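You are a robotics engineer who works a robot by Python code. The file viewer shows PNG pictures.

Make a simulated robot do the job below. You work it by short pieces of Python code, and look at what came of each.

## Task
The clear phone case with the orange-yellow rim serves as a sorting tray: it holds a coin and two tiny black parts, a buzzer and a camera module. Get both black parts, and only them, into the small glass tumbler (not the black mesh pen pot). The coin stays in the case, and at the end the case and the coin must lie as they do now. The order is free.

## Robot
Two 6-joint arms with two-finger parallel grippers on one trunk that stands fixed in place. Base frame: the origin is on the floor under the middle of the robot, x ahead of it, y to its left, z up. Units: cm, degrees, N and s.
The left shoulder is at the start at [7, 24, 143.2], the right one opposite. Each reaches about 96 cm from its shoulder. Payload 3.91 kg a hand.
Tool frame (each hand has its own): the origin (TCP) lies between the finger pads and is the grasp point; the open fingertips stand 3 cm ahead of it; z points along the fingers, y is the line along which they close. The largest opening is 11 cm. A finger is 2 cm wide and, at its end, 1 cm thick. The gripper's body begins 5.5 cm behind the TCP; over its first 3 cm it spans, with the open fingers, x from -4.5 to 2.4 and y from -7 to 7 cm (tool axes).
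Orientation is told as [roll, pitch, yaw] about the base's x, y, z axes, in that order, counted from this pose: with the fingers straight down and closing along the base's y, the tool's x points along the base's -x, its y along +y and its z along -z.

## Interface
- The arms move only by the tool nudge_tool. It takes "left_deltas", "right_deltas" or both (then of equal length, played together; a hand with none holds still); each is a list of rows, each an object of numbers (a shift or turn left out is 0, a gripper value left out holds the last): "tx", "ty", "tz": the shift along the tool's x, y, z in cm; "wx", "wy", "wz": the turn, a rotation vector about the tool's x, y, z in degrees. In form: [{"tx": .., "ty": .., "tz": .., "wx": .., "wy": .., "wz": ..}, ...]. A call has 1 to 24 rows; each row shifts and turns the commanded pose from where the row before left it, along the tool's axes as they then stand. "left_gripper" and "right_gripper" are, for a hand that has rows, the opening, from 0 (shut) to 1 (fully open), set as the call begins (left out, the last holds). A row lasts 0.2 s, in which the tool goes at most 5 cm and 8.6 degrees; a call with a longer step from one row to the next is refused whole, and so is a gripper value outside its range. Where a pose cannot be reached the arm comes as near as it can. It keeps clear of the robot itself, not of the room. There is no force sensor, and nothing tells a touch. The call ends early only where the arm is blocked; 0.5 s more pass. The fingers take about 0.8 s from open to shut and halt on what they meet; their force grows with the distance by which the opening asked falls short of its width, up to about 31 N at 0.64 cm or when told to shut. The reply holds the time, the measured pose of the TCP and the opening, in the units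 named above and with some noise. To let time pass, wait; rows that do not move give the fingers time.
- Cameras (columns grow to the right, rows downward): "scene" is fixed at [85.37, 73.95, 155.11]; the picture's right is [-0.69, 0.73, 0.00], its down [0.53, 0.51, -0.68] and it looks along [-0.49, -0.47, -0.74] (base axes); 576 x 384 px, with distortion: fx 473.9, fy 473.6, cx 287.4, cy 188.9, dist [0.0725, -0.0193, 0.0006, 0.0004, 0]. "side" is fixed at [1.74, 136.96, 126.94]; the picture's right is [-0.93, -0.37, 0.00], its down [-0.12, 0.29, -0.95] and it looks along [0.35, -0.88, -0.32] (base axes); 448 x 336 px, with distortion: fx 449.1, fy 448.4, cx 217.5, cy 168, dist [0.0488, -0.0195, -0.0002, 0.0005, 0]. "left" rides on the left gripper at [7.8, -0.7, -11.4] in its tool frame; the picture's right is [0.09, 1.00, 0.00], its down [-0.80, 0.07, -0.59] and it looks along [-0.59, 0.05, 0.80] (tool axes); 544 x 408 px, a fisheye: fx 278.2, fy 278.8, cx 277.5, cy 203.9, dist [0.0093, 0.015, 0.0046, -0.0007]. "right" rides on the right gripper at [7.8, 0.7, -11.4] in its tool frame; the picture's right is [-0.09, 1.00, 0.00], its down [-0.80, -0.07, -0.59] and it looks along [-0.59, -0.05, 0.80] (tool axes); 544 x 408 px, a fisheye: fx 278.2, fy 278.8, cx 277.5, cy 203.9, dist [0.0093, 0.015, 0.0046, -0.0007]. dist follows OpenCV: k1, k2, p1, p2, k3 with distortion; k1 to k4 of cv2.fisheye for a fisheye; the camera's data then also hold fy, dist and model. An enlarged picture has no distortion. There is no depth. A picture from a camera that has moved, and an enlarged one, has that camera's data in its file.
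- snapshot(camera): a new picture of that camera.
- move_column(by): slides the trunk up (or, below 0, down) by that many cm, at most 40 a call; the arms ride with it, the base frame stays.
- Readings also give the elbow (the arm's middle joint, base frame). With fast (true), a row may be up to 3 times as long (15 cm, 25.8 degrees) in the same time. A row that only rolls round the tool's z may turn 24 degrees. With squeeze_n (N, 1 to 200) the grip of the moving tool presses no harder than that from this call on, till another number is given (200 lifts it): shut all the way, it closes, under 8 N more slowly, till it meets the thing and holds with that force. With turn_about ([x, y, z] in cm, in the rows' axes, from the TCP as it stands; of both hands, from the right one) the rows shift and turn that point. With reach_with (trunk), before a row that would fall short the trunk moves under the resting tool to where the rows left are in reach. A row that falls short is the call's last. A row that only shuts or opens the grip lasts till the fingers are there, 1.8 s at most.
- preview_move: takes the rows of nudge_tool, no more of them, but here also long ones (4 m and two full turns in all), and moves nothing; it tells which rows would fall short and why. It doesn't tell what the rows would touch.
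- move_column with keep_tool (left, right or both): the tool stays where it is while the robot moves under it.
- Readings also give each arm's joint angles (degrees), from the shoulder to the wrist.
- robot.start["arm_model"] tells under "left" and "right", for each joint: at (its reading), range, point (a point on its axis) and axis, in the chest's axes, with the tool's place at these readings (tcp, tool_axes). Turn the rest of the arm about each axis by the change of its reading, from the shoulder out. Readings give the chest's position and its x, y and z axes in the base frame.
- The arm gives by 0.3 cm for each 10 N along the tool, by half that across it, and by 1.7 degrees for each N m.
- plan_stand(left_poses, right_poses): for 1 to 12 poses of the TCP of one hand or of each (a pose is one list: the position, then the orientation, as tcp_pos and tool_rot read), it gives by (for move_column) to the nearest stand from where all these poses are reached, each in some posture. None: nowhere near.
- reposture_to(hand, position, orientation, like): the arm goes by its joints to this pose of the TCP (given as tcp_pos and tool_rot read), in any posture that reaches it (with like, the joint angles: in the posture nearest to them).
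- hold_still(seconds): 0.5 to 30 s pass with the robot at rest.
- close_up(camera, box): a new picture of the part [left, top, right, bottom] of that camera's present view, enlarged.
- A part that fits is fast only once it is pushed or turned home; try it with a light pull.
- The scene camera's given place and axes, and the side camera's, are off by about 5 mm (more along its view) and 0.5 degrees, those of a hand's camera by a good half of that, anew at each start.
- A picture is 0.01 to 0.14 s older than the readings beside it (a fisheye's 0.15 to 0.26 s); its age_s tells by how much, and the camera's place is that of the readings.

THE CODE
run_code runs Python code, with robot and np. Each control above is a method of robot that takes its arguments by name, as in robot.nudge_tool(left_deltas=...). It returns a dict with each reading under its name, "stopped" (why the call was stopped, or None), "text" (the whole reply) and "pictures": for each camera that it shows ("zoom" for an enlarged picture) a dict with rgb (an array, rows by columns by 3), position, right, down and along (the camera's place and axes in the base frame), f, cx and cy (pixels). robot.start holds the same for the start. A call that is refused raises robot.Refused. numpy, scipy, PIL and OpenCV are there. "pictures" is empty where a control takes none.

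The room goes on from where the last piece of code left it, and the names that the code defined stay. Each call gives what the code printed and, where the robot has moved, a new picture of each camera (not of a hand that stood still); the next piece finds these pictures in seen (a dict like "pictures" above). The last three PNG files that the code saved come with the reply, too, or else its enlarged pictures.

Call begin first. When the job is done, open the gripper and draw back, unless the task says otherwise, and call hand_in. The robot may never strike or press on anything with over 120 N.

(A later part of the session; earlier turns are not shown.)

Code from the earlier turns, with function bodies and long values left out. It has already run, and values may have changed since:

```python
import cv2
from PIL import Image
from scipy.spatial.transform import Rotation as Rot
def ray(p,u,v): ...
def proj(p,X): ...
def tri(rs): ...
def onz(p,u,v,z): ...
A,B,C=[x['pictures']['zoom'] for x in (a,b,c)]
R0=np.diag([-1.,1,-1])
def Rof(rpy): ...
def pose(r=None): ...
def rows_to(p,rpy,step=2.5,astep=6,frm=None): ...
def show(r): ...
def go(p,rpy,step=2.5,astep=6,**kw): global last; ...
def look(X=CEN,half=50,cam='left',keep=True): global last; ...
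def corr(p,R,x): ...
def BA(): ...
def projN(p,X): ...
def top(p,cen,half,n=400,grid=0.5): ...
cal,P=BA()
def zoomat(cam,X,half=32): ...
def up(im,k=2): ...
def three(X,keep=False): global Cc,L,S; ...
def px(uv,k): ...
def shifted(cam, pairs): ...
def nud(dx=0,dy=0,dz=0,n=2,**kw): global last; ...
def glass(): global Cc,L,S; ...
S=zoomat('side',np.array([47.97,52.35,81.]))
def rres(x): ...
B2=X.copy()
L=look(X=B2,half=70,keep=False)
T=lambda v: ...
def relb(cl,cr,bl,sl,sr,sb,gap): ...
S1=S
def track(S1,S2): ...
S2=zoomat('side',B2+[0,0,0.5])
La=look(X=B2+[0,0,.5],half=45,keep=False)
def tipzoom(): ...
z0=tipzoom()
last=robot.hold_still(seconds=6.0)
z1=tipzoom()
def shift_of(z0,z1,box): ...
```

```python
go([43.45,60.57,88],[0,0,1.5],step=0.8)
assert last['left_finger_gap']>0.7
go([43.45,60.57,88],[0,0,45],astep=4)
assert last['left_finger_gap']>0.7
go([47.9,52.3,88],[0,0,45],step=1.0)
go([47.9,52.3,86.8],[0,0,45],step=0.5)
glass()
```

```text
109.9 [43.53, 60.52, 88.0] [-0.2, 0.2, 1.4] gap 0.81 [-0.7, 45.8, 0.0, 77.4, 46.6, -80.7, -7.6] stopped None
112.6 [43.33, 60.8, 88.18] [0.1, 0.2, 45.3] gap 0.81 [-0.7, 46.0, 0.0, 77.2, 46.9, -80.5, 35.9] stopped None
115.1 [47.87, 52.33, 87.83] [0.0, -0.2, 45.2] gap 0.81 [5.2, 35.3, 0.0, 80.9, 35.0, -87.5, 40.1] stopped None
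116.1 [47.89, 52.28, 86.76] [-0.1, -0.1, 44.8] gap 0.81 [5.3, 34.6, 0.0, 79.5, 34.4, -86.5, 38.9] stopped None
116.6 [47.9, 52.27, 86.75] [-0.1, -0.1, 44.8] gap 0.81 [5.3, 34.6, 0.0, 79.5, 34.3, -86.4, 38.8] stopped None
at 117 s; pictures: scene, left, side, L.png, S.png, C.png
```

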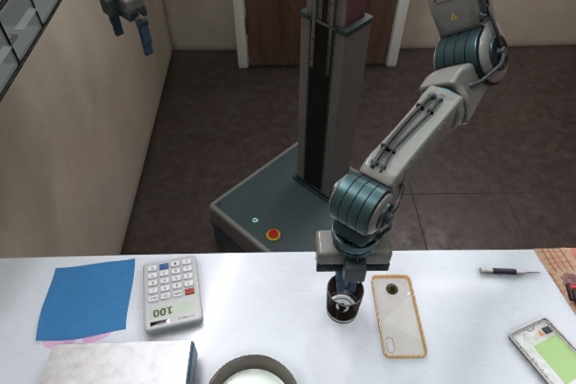

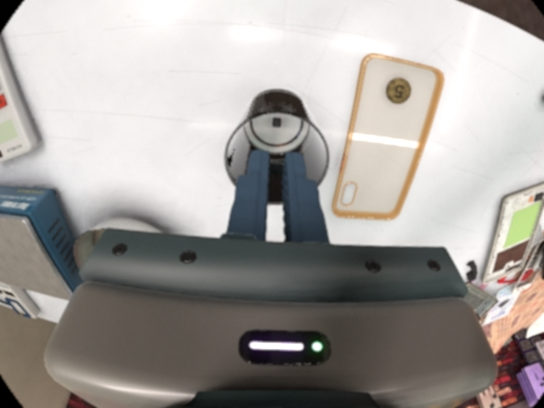

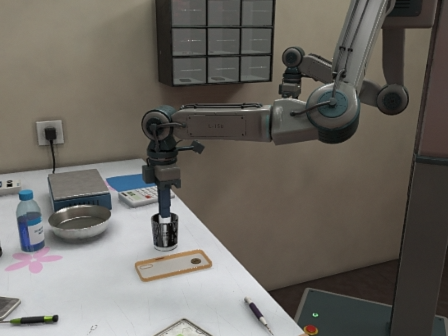

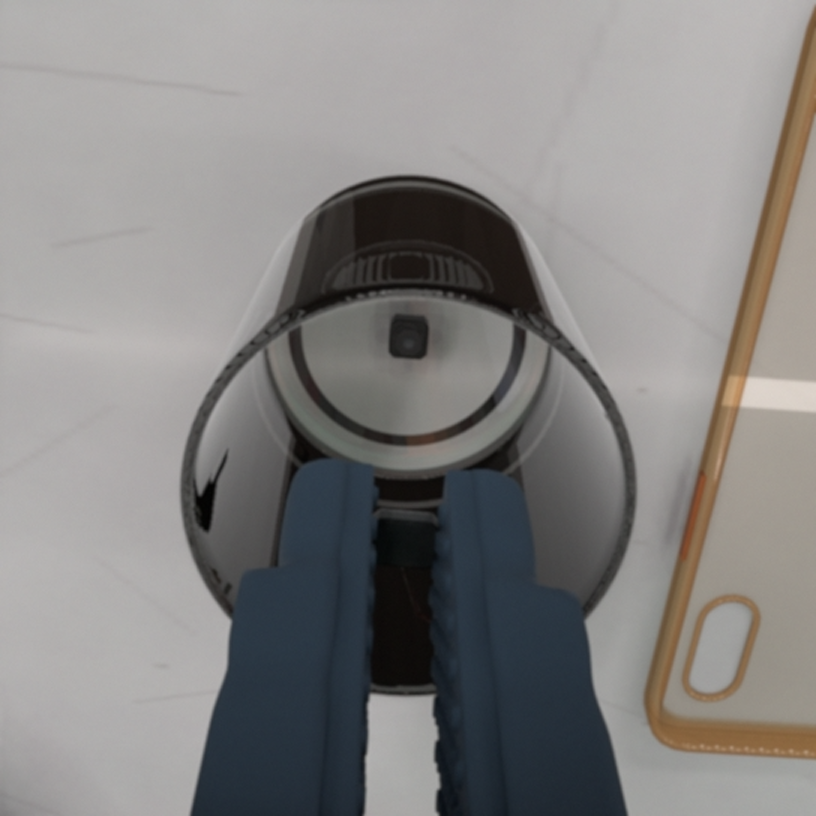

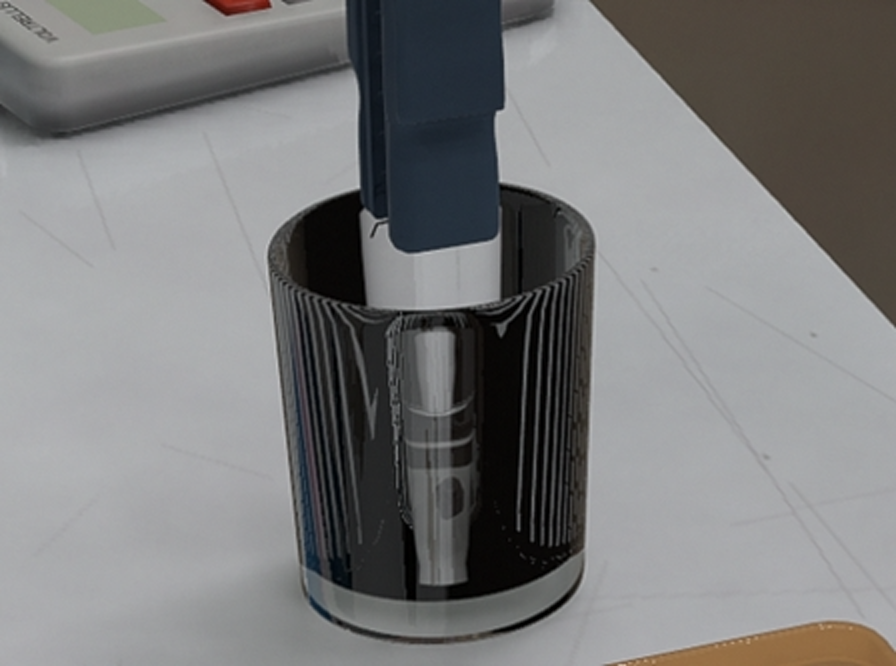

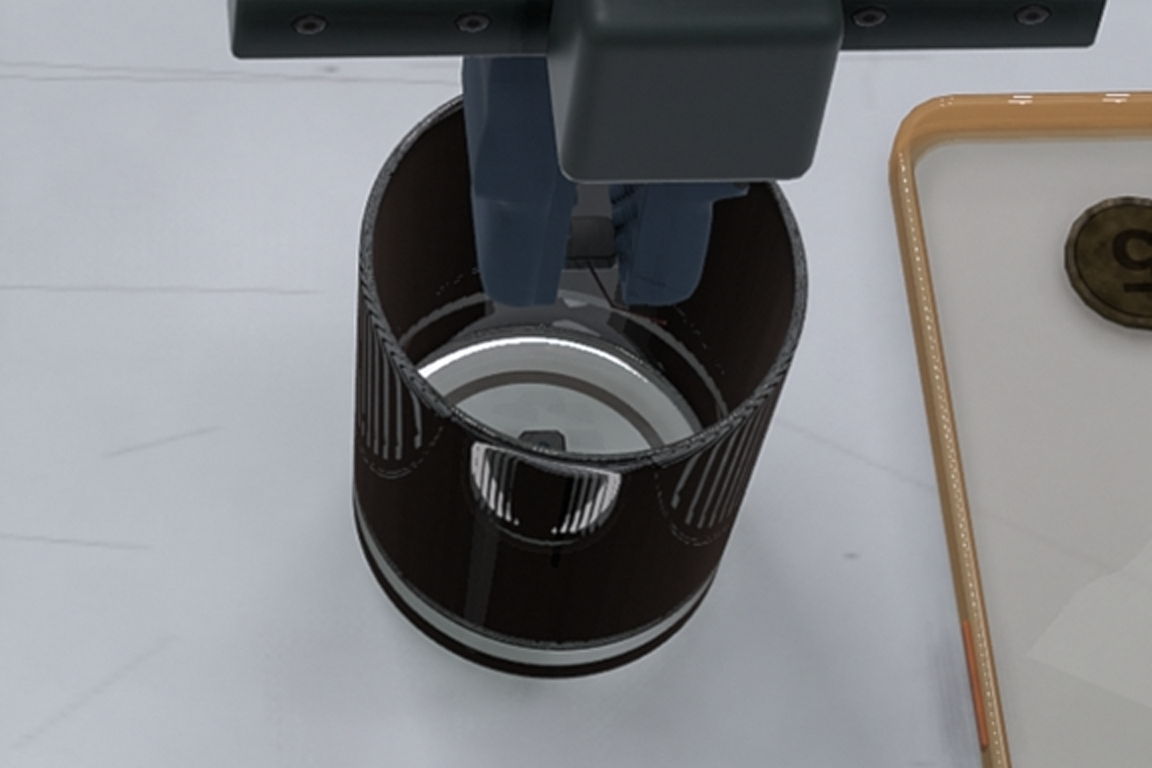

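```python
Rt=Rof([0,0,45])@Rot.from_rotvec([0,-4,0],degrees=True).as_matrix()
rpy_t=Rot.from_matrix(Rt@R0).as_euler('xyz',degrees=True);print(rpy_t,Rt[:,2])
tc=np.array([47.9,52.27,80.9])+0.27*np.array([.707,.707,0])
go(tc-Rt[:,2]*5.5,rpy_t,step=0.5,astep=1.5)
go(tc-Rt[:,2]*1.2,rpy_t,step=0.5)
go(tc,rpy_t,step=0.3)
glass()
```

```text
[ 0. -4. 45.] [ 0.049  0.049 -0.998]
117.5 [47.66, 52.2, 86.58] [0.5, -3.7, 45.0] gap 0.81 [3.7, 34.1, 0.0, 81.5, 31.3, -83.9, 40.3] stopped None
119.9 [48.19, 52.38, 82.06] [-0.1, -4.3, 44.8] gap 0.81 [5.3, 31.0, 0.0, 73.6, 28.7, -77.7, 36.8] stopped None
121.1 [48.09, 52.43, 80.77] [-0.1, -4.1, 45.3] gap 0.81 [5.7, 30.2, 0.0, 71.4, 28.2, -76.1, 36.4] stopped None
121.6 [48.09, 52.44, 80.76] [-0.1, -4.1, 45.3] gap 0.81 [5.7, 30.2, 0.0, 71.4, 28.2, -76.1, 36.4] stopped None
at 122 s; pictures: scene, left, side, L.png, S.png, C.png
```

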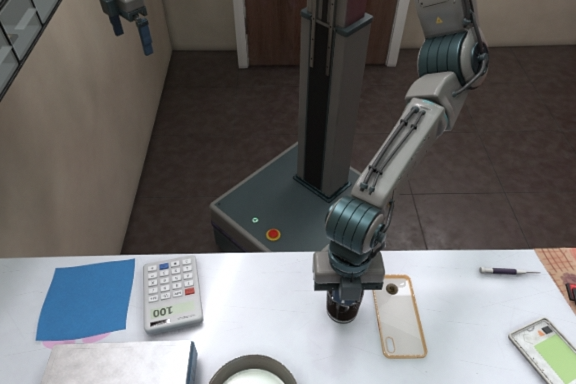

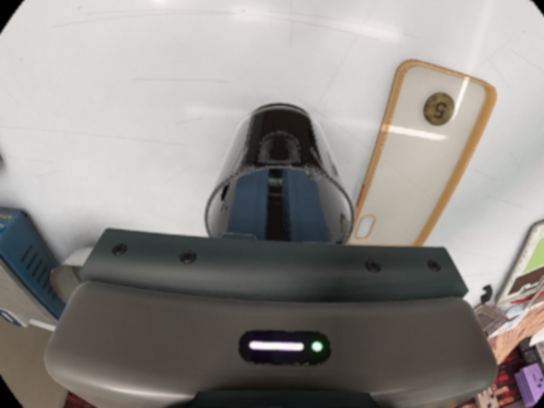

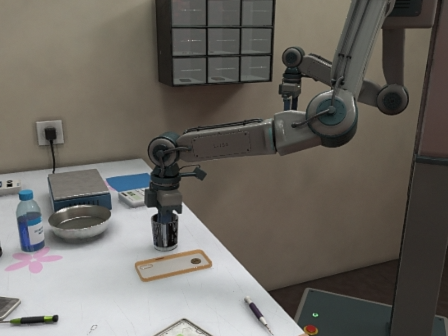

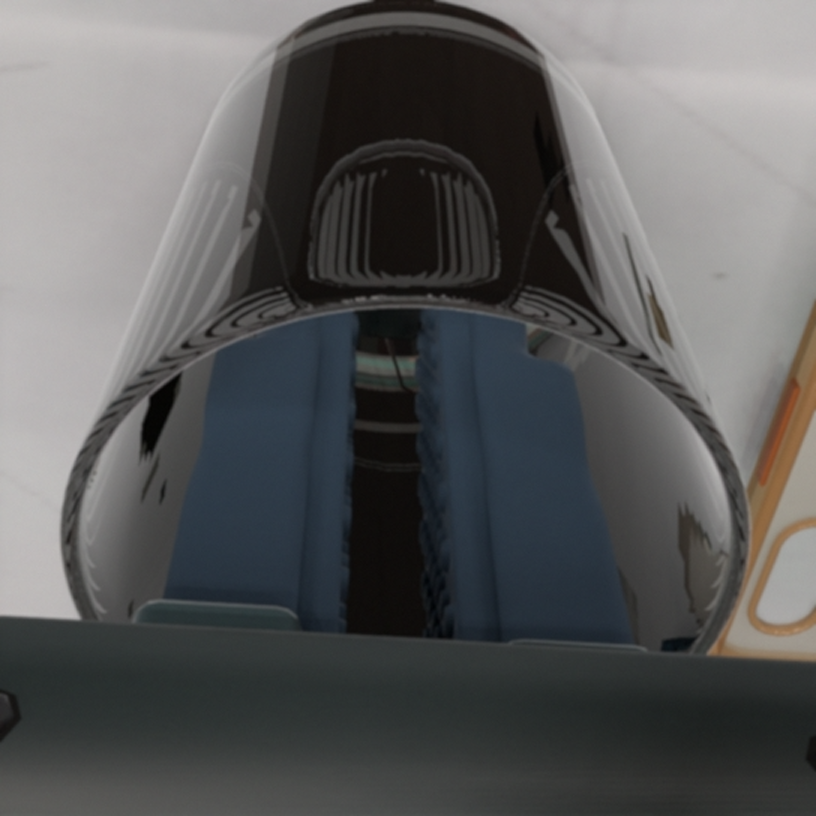

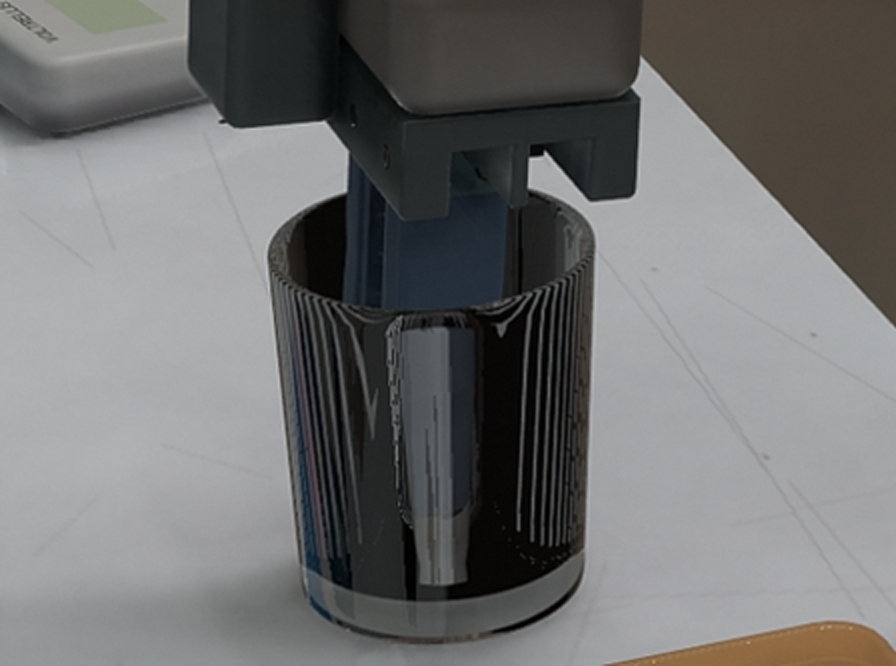

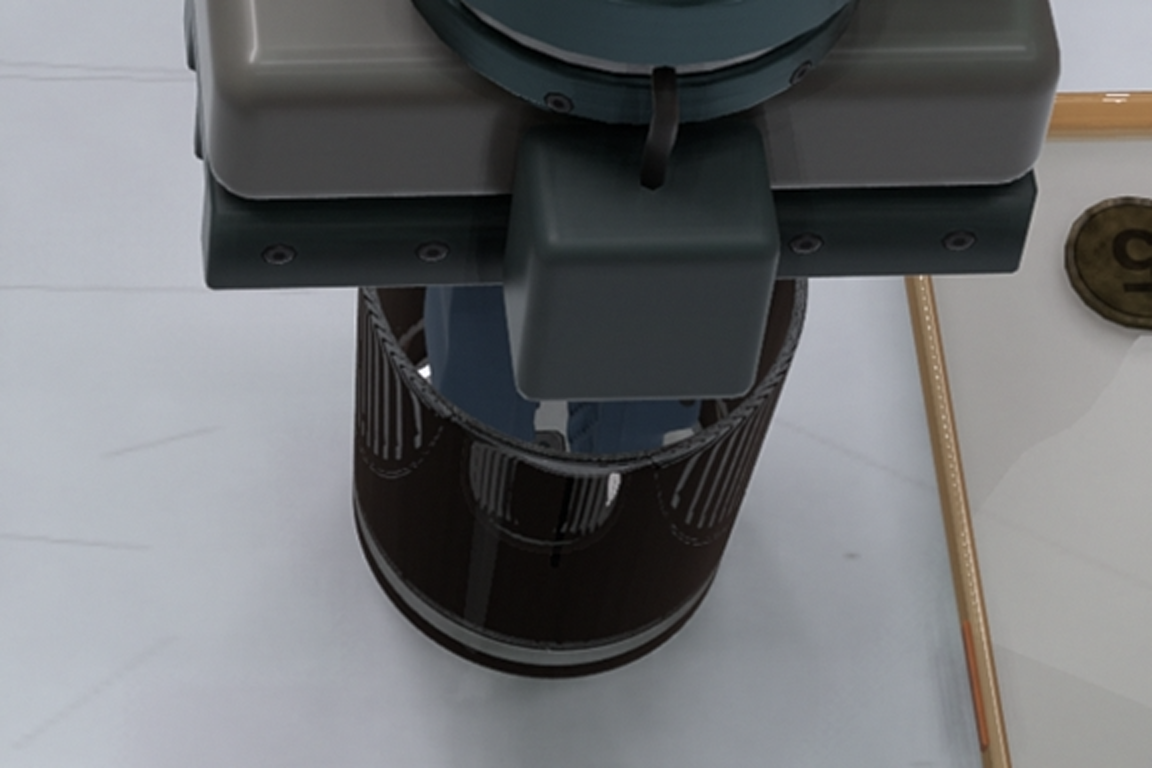

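```python
nud(n=5,left_gripper=0.115)
last=robot.hold_still(seconds=0.8);show(last)
nud(dz=-8,n=14)
go([47.9,52.3,91],[0,0,45],step=1.2,astep=2)
go([52,56,91],[0,0,45],step=1.5)
L=look(X=np.array([47.85,52.25,79.]),half=55,keep=False);up(L['z']['rgb'],1.5).save('L2.png')
```

```text
123.1 [48.11, 52.45, 80.79] [-0.1, -4.1, 45.3] gap 1.33 [5.7, 30.2, 0.0, 71.3, 28.2, -76.2, 36.4] stopped None
123.9 [48.1, 52.45, 80.79] [-0.1, -4.0, 45.3] gap 1.33 [5.7, 30.2, 0.0, 71.3, 28.2, -76.2, 36.4] stopped None
127.2 [47.65, 51.81, 88.77] [-0.1, -4.1, 45.3] gap 1.33 [2.9, 35.8, 0.0, 85.2, 33.1, -85.9, 42.6] stopped None
128.2 [47.96, 52.49, 91.12] [0.0, 0.2, 44.6] gap 1.33 [5.3, 37.9, 0.0, 84.7, 37.8, -91.2, 41.4] stopped None
129.4 [52.34, 56.15, 90.9] [-0.1, 0.1, 45.1] gap 1.33 [13.7, 36.8, 0.0, 73.1, 35.7, -89.9, 35.1] stopped None
at 130 s; pictures: scene, left, side, L2.png
```

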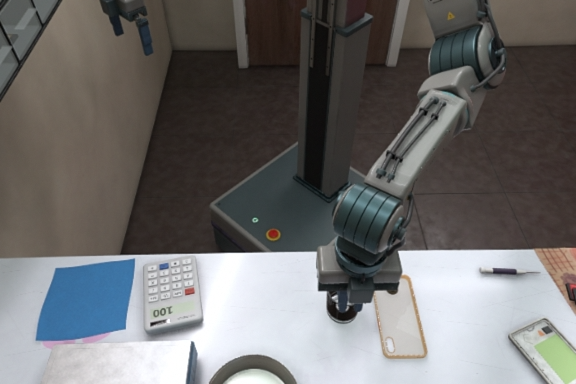

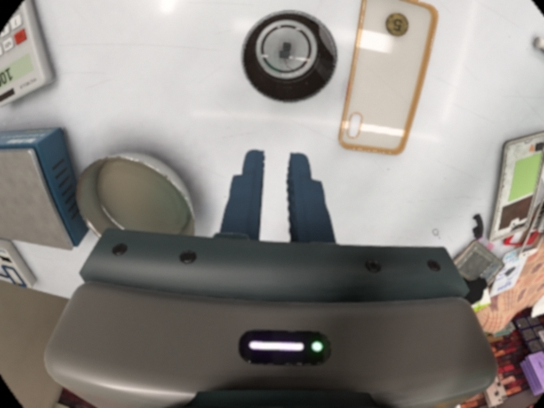

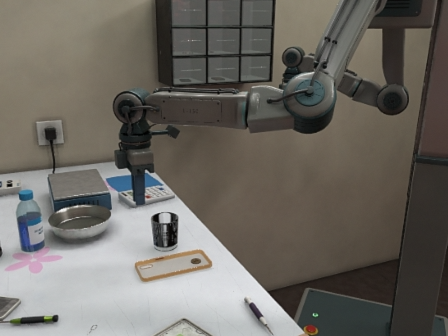

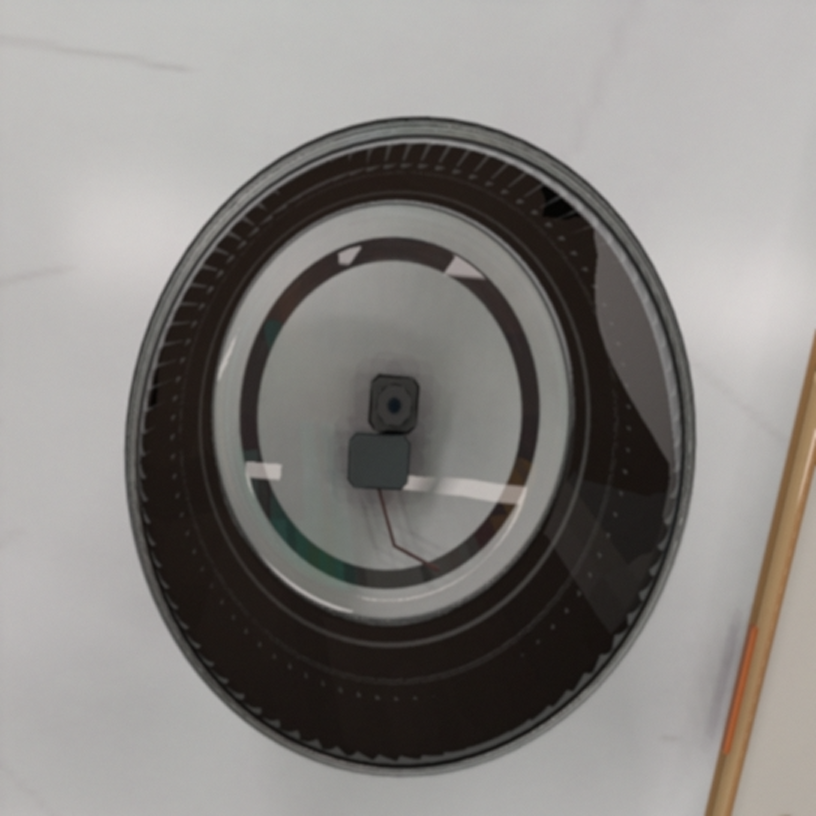

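```python
go([50,55,100],[0,0,45],step=2)
go([41.2,50,105],[0,0,0],step=2,left_gripper=1.0,squeeze_n=200)
last=robot.hold_still(seconds=2)
a2=robot.close_up(camera='scene',box=[310,255,450,375])['pictures']['zoom']
c2=robot.close_up(camera='side',box=[120,195,230,295])['pictures']['zoom']
Image.fromarray(np.hstack([A['rgb'],a2['rgb']])).save('cmp_scene.png')
Image.fromarray(np.hstack([C['rgb'],c2['rgb']])).save('cmp_side.png')
for nm,bx in [('coin',(303,88,351,131)),('case corner 1',(255,55,300,90)),('case corner 2',(405,295,445,335)),('case hole',(298,255,340,325)),('tumbler',(112,55,242,230))]:
    print(nm,shift_of(A['rgb'],a2['rgb'],bx),'px; about 17 px/cm')
fin=robot.close_up(camera='left',box=[250,20,410,180])['pictures']['zoom'];Image.fromarray(fin['rgb']).save('fin.png')
```

```text
131.4 [49.52, 54.83, 99.99] [0.0, -0.1, 45.2] gap 1.33 [9.0, 45.2, 0.0, 89.8, 45.1, -98.7, 45.0] stopped None
133.5 [41.31, 50.12, 105.05] [0.0, 0.1, -0.2] gap 11.0 [-7.1, 60.5, 0.0, 111.4, 59.8, -93.6, 18.3] stopped None
coin (0, 1, 0.992373526096344) px; about 17 px/cm
case corner 1 (0, 1, 0.9726793766021729) px; about 17 px/cm
case corner 2 (0, 1, 0.9872375726699829) px; about 17 px/cm
case hole (0, 1, 0.9595609307289124) px; about 17 px/cm
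tumbler (0, -3, 0.9833368062973022) px; about 17 px/cm
at 136 s; pictures: scene, left, side, cmp_scene.png, cmp_side.png, fin.png
```

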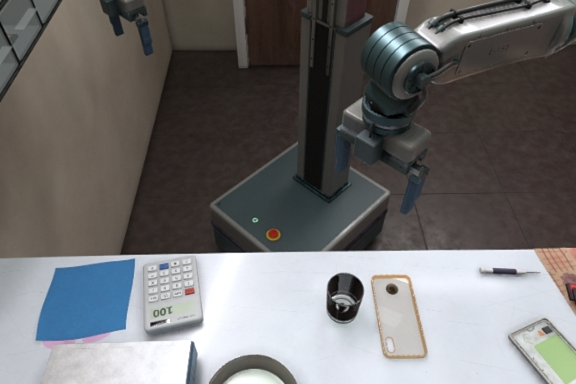

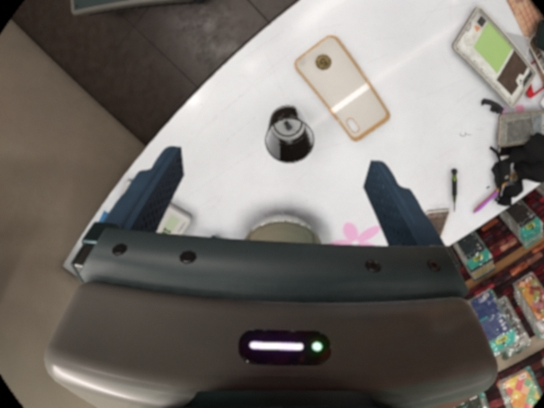

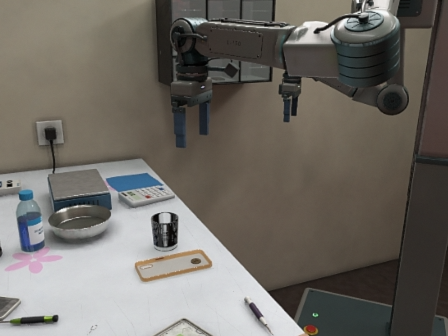

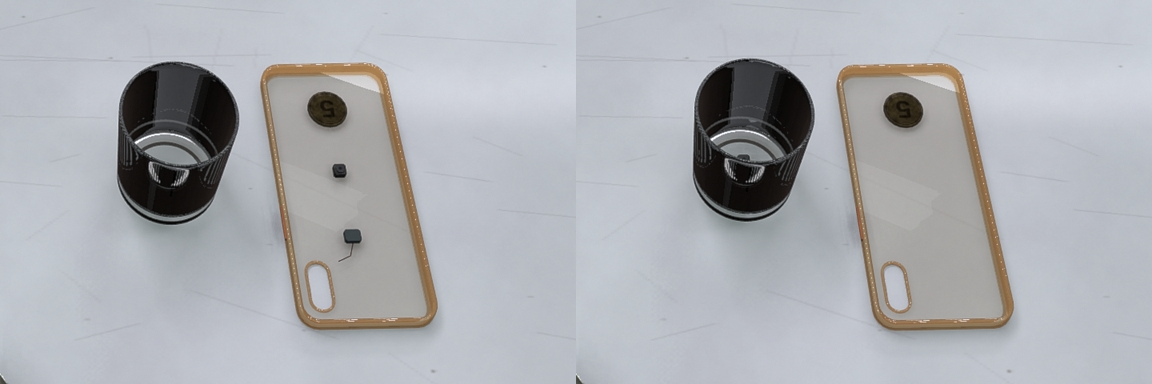

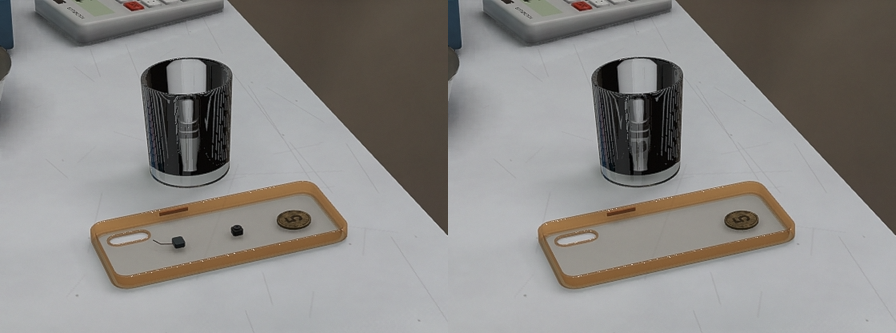

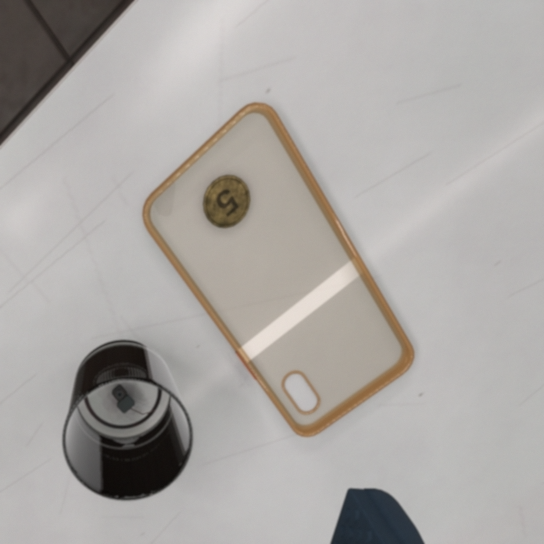

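Request:
hand_in()

```text
Handed in.
```

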